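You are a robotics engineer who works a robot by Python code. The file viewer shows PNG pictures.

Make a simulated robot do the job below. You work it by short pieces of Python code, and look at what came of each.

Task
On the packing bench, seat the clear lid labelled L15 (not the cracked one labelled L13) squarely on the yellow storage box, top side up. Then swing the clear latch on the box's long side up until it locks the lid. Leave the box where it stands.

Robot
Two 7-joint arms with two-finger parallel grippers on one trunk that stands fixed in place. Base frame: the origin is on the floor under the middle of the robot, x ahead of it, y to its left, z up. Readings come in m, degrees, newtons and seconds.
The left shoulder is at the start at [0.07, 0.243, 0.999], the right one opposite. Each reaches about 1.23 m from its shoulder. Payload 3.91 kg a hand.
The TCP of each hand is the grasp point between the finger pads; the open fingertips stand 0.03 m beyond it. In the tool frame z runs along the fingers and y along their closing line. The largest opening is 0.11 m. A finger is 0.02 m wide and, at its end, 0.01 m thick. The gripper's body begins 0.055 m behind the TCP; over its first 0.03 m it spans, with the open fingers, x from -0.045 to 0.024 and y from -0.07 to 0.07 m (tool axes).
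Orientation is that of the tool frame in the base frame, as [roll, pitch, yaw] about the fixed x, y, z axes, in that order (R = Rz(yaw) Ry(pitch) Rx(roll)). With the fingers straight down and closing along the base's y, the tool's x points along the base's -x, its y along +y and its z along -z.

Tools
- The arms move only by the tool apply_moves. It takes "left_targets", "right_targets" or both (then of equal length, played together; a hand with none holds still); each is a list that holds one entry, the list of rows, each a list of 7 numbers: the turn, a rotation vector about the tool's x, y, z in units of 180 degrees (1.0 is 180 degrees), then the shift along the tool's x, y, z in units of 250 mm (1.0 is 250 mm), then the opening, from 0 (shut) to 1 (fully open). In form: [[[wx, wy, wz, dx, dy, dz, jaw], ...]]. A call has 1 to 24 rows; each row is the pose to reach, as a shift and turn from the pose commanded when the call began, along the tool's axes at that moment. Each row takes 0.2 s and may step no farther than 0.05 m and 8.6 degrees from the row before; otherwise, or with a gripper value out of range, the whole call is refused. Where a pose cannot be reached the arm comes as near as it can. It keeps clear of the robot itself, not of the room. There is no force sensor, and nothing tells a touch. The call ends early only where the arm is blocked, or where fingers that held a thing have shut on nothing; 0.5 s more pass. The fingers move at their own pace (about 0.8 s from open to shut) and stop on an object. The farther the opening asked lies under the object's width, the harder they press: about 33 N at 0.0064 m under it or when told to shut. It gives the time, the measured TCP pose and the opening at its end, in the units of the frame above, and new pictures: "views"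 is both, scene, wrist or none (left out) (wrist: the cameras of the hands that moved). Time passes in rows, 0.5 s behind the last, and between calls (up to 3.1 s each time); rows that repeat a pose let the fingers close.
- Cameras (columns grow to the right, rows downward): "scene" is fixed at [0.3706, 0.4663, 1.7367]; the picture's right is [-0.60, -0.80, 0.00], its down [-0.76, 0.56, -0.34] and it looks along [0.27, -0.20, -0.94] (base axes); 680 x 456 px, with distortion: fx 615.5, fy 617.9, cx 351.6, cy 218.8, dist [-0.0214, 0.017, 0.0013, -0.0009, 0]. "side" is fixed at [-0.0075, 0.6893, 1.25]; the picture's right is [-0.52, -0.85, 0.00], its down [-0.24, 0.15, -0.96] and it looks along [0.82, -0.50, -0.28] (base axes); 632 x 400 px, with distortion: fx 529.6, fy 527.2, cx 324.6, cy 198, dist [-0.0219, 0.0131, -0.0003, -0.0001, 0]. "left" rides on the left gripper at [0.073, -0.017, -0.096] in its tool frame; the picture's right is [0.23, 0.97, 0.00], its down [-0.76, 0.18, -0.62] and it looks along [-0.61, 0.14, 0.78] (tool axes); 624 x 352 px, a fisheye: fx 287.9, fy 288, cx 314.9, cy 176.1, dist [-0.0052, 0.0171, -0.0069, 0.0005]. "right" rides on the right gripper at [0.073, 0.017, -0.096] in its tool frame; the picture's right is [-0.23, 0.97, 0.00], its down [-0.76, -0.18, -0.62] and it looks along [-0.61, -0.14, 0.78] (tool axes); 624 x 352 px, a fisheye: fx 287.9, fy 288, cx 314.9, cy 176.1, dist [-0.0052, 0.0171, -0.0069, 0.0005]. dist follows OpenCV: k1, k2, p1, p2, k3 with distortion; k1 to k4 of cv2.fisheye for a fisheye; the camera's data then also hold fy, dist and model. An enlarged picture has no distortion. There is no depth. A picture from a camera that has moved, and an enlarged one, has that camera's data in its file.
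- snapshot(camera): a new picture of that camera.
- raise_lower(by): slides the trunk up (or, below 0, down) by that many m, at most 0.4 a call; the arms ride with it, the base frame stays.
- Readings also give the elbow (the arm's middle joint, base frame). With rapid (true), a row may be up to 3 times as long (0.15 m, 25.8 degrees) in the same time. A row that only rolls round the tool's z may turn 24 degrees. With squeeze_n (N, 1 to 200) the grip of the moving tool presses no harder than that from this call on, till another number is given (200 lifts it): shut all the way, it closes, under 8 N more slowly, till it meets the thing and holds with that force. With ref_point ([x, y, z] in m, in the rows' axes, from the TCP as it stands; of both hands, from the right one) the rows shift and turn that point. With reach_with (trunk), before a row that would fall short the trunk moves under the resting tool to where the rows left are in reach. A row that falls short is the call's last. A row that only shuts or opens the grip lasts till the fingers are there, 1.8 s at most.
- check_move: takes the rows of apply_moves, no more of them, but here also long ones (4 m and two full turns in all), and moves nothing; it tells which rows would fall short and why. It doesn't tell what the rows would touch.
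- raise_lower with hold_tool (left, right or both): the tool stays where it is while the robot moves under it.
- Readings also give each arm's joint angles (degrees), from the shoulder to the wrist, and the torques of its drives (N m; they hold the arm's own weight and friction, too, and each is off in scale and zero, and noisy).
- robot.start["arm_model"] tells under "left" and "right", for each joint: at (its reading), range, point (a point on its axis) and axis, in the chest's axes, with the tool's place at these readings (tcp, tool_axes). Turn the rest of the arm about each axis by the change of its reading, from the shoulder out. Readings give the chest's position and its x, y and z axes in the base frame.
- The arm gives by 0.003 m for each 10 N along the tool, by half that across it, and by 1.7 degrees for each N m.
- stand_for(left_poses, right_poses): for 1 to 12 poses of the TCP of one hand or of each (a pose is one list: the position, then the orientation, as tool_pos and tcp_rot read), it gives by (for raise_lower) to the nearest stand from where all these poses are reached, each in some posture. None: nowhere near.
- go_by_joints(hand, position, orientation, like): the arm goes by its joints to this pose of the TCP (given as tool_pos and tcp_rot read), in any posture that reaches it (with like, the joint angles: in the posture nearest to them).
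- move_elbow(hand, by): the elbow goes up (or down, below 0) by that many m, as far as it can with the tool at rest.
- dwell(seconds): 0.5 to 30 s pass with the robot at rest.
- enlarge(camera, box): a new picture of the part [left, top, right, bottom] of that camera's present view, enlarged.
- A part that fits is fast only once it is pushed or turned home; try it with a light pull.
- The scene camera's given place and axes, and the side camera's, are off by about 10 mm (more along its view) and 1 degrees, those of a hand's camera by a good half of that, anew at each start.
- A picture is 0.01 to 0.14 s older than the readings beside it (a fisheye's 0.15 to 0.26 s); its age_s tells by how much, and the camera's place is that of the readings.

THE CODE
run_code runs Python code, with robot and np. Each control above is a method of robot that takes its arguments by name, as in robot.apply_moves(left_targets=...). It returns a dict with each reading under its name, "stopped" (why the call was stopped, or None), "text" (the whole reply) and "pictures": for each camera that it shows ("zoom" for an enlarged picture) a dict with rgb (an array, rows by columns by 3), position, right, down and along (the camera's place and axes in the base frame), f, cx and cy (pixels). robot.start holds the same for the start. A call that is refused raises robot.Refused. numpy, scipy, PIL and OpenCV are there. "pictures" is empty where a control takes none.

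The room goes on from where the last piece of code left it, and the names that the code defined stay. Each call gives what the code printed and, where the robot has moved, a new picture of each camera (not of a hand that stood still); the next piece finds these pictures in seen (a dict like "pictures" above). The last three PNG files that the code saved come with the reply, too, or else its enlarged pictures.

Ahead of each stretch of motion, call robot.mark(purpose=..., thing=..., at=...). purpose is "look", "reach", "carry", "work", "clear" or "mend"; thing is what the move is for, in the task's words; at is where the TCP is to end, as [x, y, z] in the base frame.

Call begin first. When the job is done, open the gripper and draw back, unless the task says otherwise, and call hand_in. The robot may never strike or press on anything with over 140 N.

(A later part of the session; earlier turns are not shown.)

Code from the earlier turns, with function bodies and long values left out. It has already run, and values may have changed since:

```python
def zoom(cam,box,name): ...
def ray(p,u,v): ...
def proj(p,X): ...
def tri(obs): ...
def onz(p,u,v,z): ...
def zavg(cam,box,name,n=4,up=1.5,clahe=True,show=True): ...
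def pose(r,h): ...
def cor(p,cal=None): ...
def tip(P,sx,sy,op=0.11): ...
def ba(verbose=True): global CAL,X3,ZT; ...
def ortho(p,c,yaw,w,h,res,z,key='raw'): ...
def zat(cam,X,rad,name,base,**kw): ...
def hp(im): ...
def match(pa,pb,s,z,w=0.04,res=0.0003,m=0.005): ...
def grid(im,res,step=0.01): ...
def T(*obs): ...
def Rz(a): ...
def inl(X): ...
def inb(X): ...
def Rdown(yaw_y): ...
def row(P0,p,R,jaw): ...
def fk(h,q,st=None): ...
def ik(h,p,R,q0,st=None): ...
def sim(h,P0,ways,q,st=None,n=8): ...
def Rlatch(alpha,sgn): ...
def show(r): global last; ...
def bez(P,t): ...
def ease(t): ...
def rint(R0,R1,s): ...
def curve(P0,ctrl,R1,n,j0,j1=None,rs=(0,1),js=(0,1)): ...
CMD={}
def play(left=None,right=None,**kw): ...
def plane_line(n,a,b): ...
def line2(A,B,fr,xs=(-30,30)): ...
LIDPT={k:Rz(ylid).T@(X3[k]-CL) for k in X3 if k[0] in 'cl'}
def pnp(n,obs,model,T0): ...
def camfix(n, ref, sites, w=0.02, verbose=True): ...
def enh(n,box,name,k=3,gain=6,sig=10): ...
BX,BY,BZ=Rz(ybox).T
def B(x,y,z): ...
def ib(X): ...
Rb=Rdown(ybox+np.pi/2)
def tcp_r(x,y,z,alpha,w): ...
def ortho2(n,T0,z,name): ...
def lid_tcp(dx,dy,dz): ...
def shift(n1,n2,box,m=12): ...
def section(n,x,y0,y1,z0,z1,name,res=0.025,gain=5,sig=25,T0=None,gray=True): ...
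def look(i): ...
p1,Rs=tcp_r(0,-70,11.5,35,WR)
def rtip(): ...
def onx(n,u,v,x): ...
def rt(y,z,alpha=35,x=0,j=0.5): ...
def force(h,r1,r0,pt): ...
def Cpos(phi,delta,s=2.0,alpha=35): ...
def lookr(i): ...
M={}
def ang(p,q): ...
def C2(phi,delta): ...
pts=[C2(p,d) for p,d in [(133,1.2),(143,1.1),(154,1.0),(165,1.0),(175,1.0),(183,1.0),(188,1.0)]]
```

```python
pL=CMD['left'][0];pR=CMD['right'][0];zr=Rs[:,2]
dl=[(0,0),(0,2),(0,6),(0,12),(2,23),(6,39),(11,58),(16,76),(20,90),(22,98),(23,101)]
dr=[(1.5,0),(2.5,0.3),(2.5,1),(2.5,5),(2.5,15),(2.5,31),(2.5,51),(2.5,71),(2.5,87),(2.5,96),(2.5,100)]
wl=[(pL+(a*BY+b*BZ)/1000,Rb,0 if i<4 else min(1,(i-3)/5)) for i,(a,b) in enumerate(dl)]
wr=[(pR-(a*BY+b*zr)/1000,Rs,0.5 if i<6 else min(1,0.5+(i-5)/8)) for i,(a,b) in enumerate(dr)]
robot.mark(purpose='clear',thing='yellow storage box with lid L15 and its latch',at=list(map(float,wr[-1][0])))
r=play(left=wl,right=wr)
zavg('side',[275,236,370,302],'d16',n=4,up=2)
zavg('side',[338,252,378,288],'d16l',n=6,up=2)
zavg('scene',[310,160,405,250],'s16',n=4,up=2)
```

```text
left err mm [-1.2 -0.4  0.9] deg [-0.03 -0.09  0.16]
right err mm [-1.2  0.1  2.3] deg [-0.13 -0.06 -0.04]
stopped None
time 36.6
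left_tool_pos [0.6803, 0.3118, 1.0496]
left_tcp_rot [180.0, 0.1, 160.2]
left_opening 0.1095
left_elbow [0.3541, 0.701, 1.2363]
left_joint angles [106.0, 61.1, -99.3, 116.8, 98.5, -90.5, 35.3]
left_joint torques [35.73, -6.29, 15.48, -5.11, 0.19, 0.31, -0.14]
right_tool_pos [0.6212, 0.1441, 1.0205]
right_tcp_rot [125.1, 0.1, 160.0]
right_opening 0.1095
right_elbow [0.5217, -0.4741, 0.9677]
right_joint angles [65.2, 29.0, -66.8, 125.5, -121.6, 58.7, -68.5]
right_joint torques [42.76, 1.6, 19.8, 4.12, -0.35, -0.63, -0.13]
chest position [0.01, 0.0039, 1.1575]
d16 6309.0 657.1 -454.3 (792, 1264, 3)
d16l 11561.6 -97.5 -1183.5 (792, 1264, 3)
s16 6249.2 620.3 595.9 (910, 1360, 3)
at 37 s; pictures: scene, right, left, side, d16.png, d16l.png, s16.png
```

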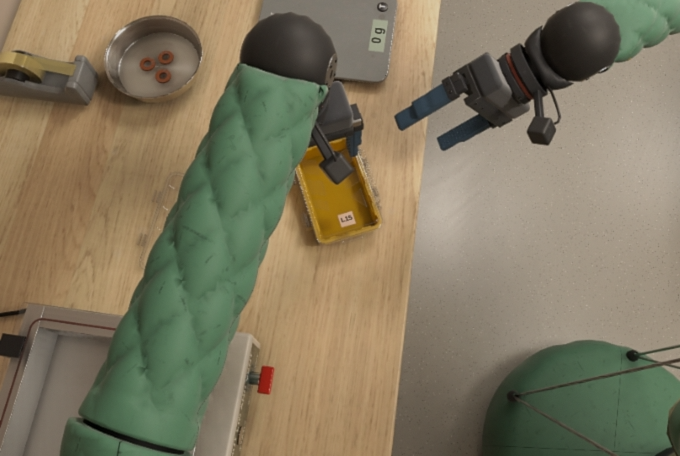

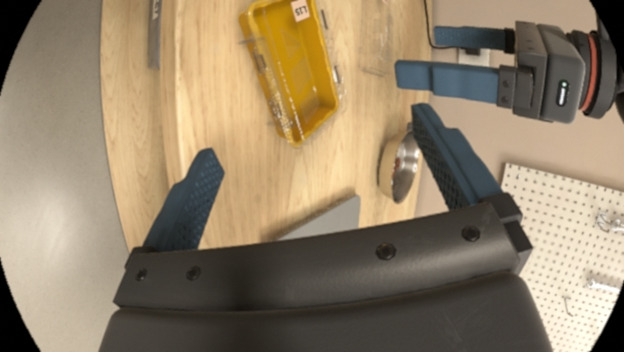

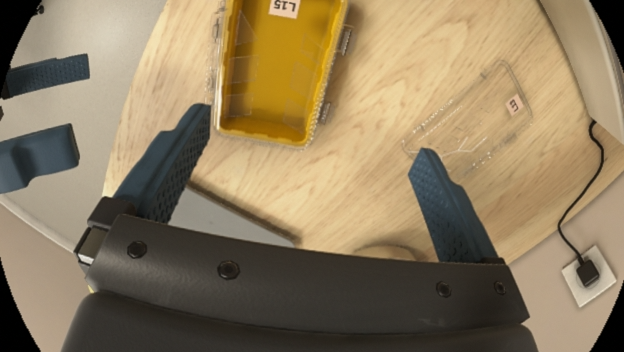

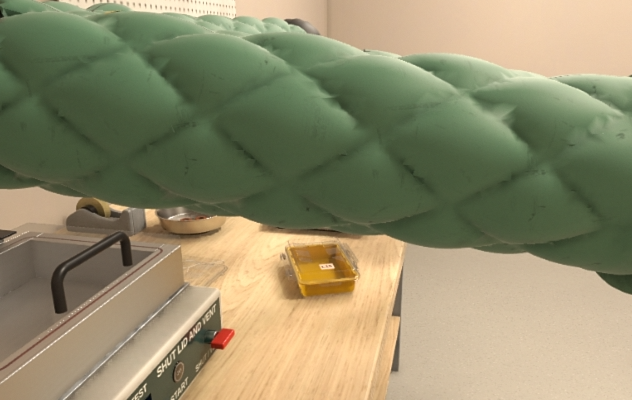

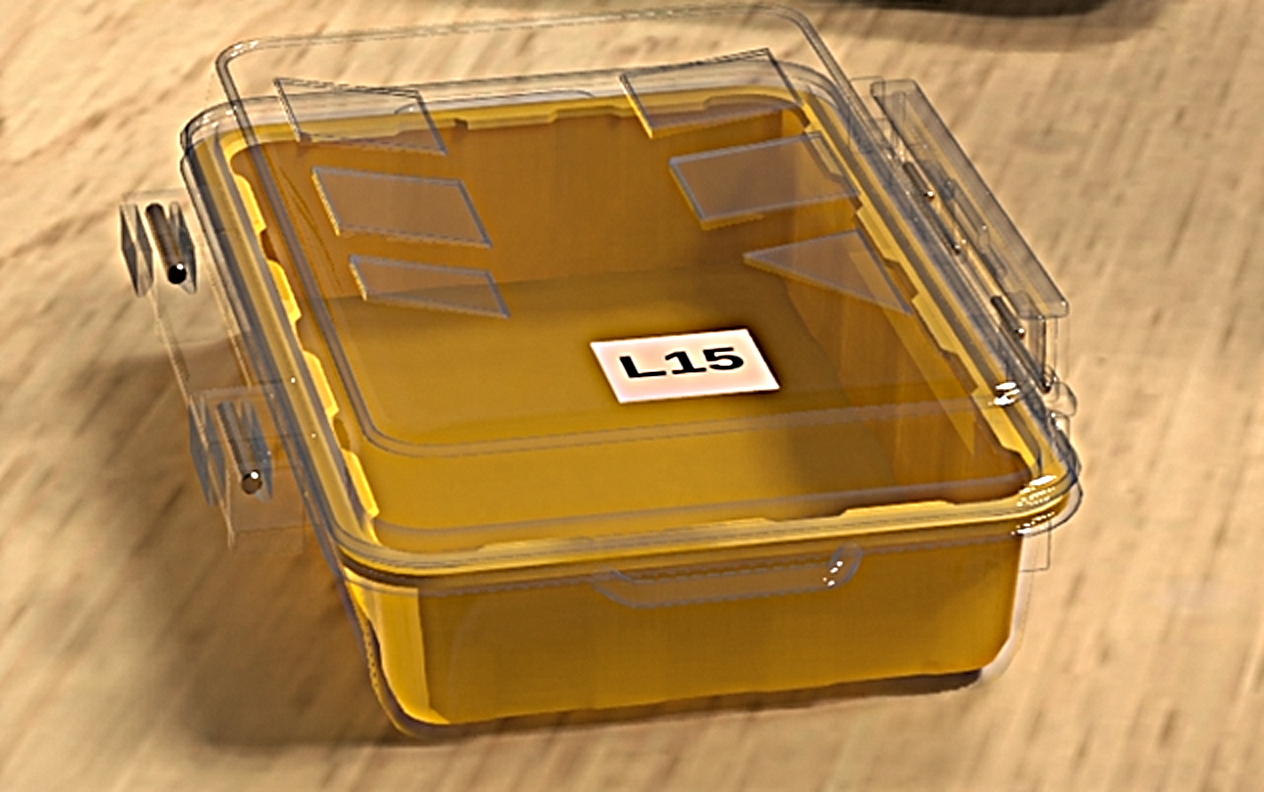

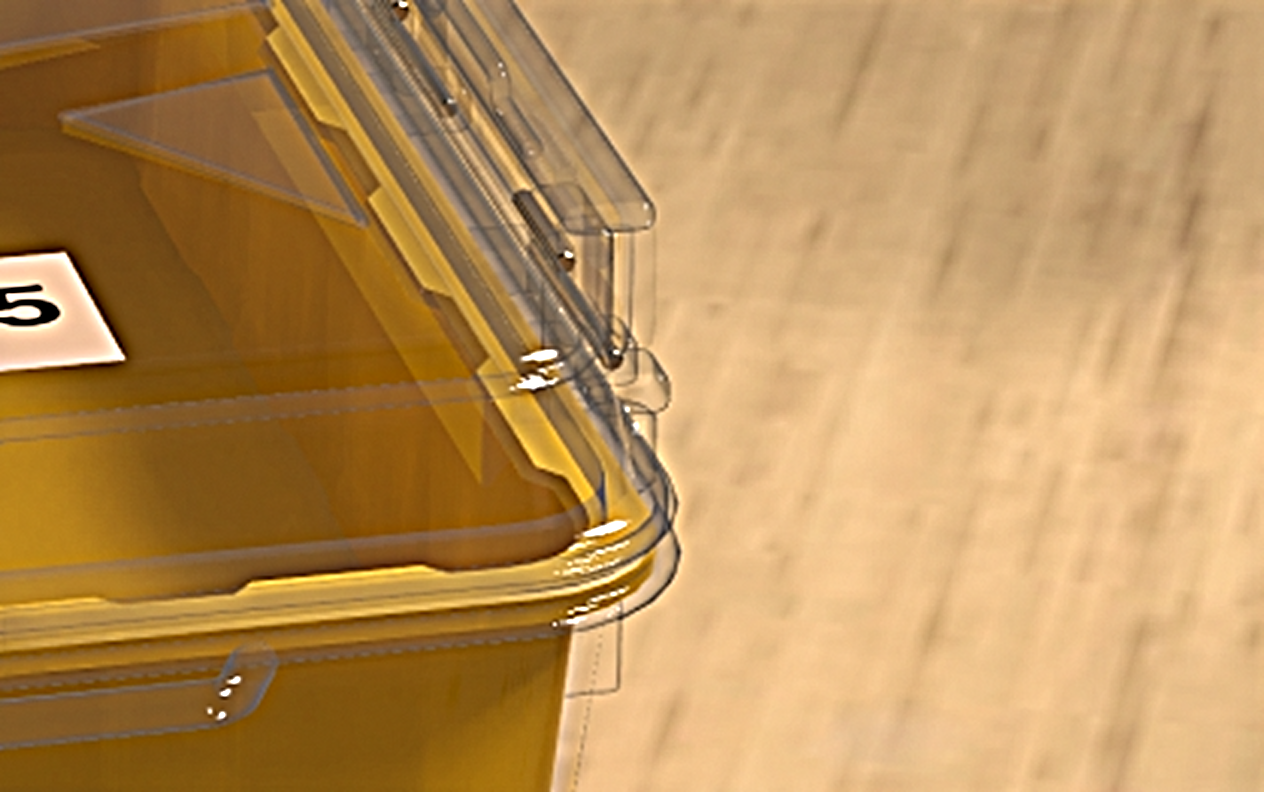

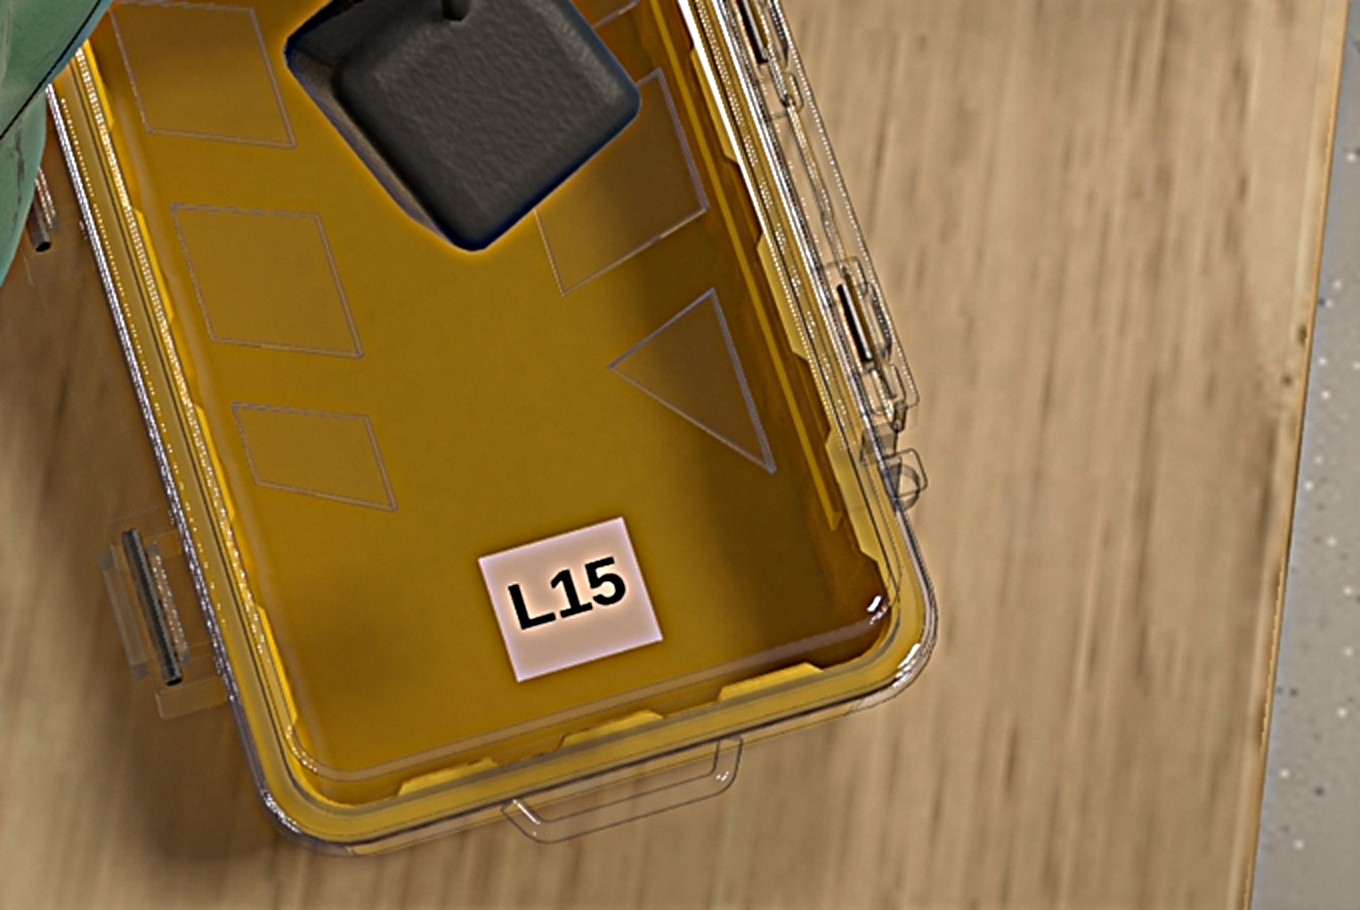

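```python
print('box shift px',shift('dbox2','d16',(380,660,500,750),20),shift('dbox2','d16',(940,600,1040,700),20))
print('latch shift px',shift('d15','d16l',(590,160,680,260)),'lid',shift('d15','d16l',(14,240,140,380)))
for k,o in {'lab1':[('s16',622,516),('d16',746,327)],'lab3':[('s16',518,682),('d16',619,403)],'c4b':[('s16',295,148),('d16',445,153)],'c2c':[('s16',708,209),('d16',857,196)],'c2a':[('s16',660,68),('d16',817,132)],'c5a':[('s16',171,204),('d16',313,168)]}.items():
    X,e=T(*o);print(k,ib(X),(ib(X)-LIDPT[k]*1000).round(1) if k in LIDPT else '')
zavg('side',[274,248,302,278],'d16h',n=10,up=2)
zavg('left',[305,15,365,130],'l16h',n=6,up=1.6)
zavg('right',[235,0,350,150],'r16',n=4,up=1.6)
```

```text
box shift px (-2.94, -1.64, 0.98) (-3.5, -2.2, 1.0)
latch shift px (-0.14, -0.1, 0.98) lid (-0.88, -0.59, 0.99)
lab1 [-45.6  -9.   43.6] [ 0.8  0.3 24.4]
lab3 [-64.2  11.6  43.3] [ 0.4  0.9 24.3]
c4b [20.2 18.4 43.7] [ 0.4  0.8 24.2]
c2c [ -5.4 -33.8  43.1] 
c2a [ 16.9 -33.6  43.6] [ 1.1  0.8 24.4]
c5a [16.8 37.3 44.5] [ 0.8  0.8 24.2]
d16h 13886.8 1592.9 -1316.9 (792, 1264, 3)
l16h 2116.16 331.34000000000003 1340.6200000000001 (998, 998, 3)
r16 1580.3200000000002 647.5 1142.54 (998, 998, 3)
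at 37 s; pictures: d16h.png, l16h.png, r16.png
```

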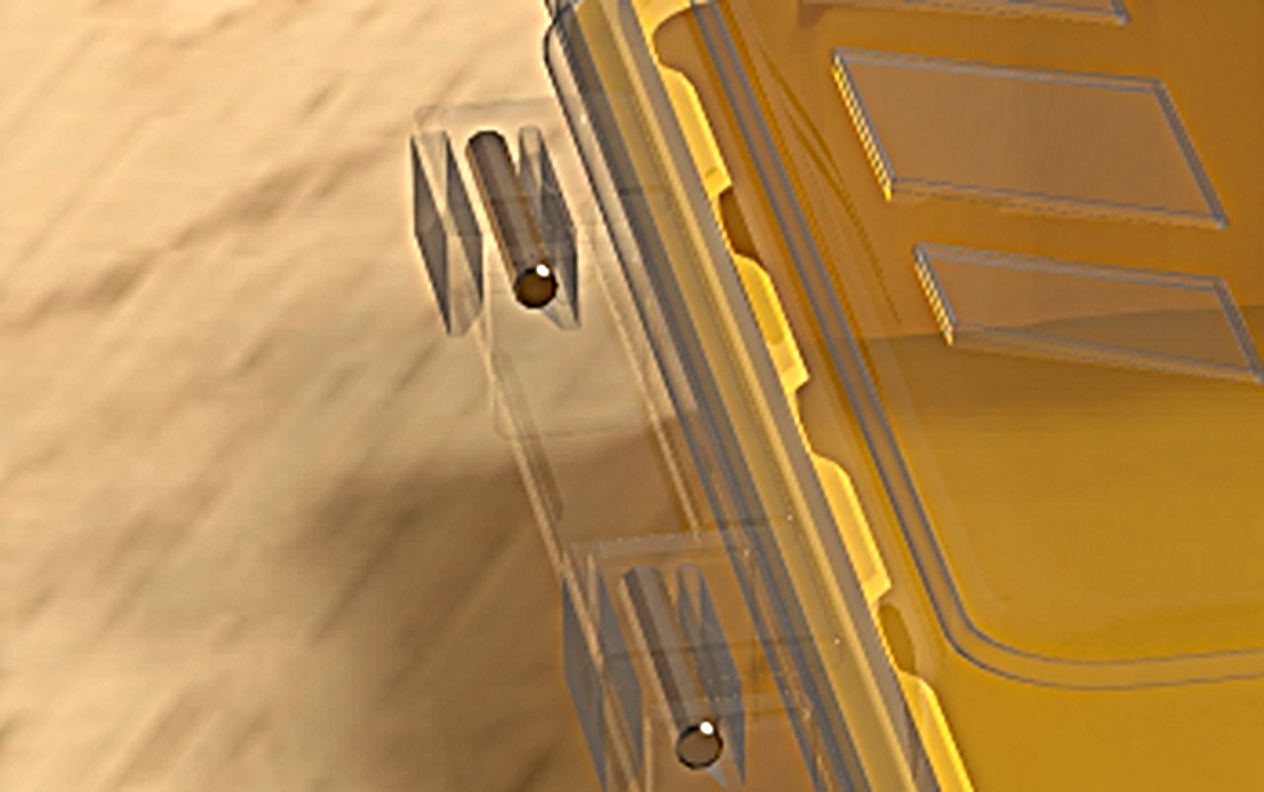

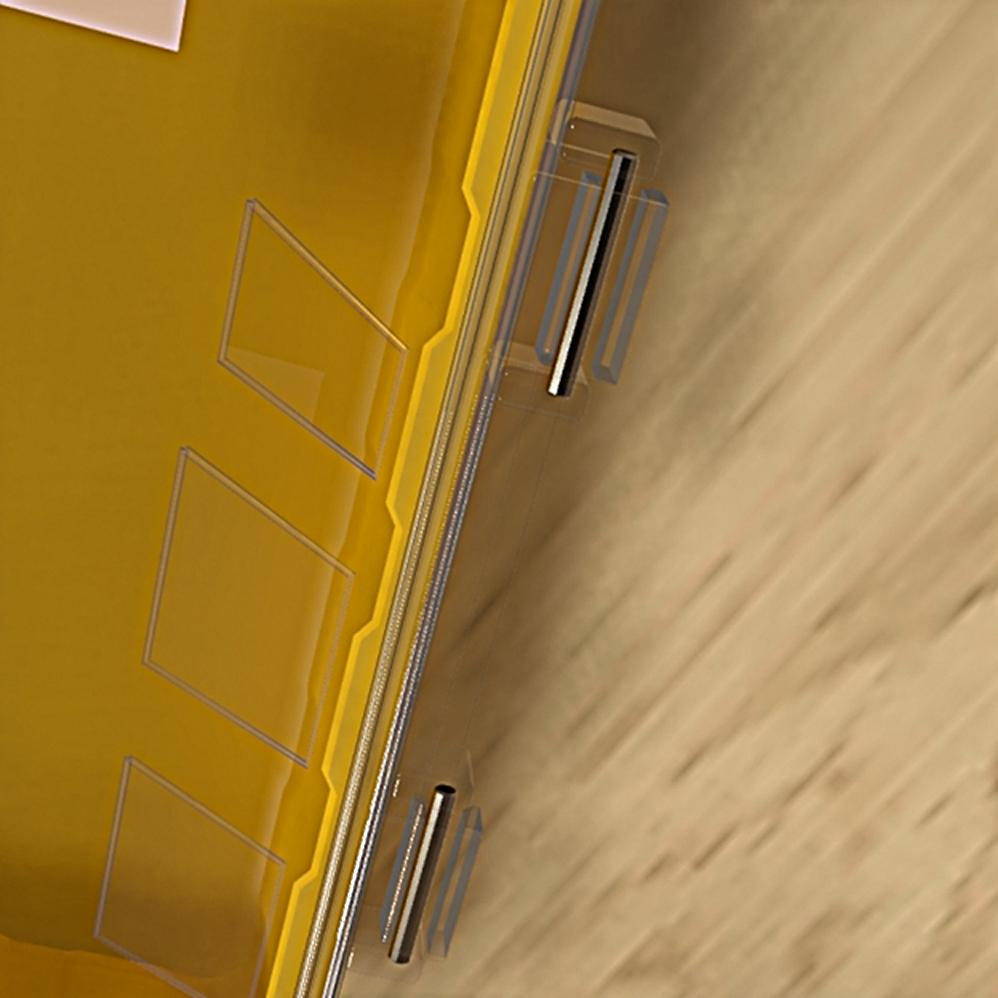

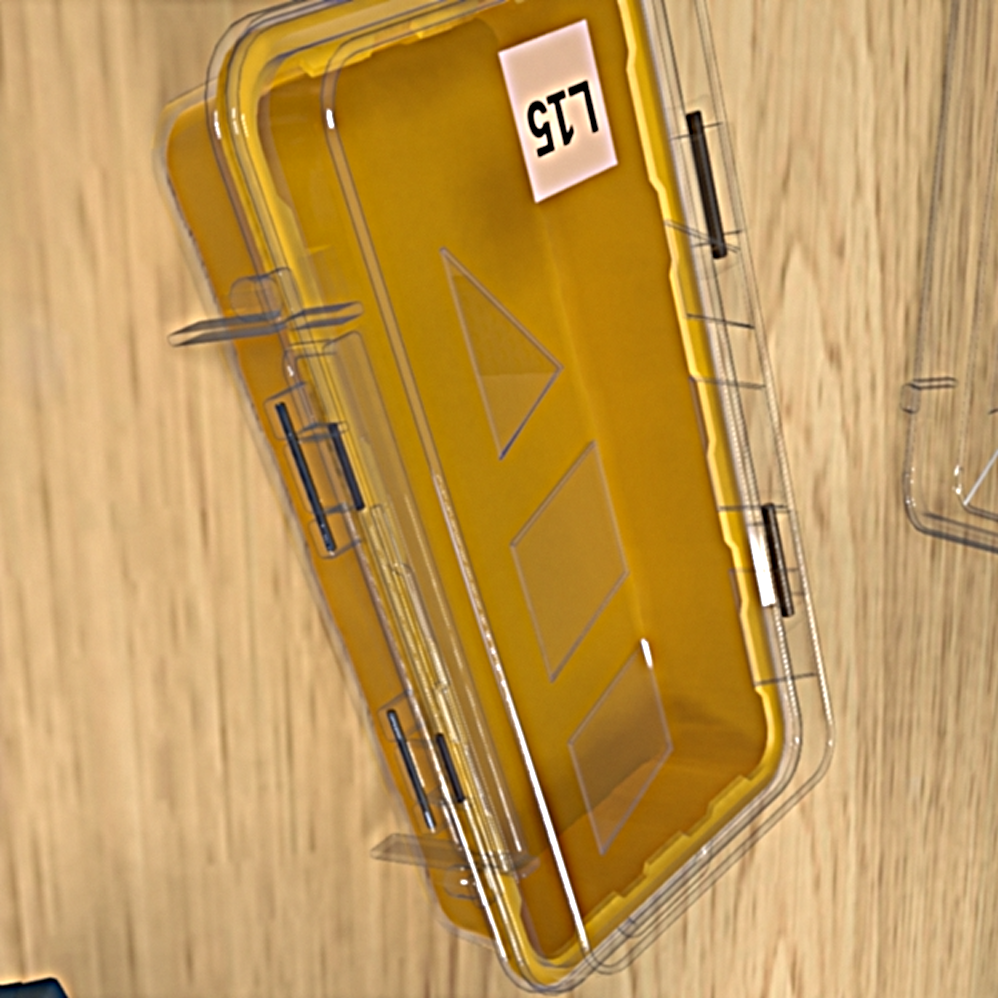

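Request:
hand_in()

```text
Handed in.
```

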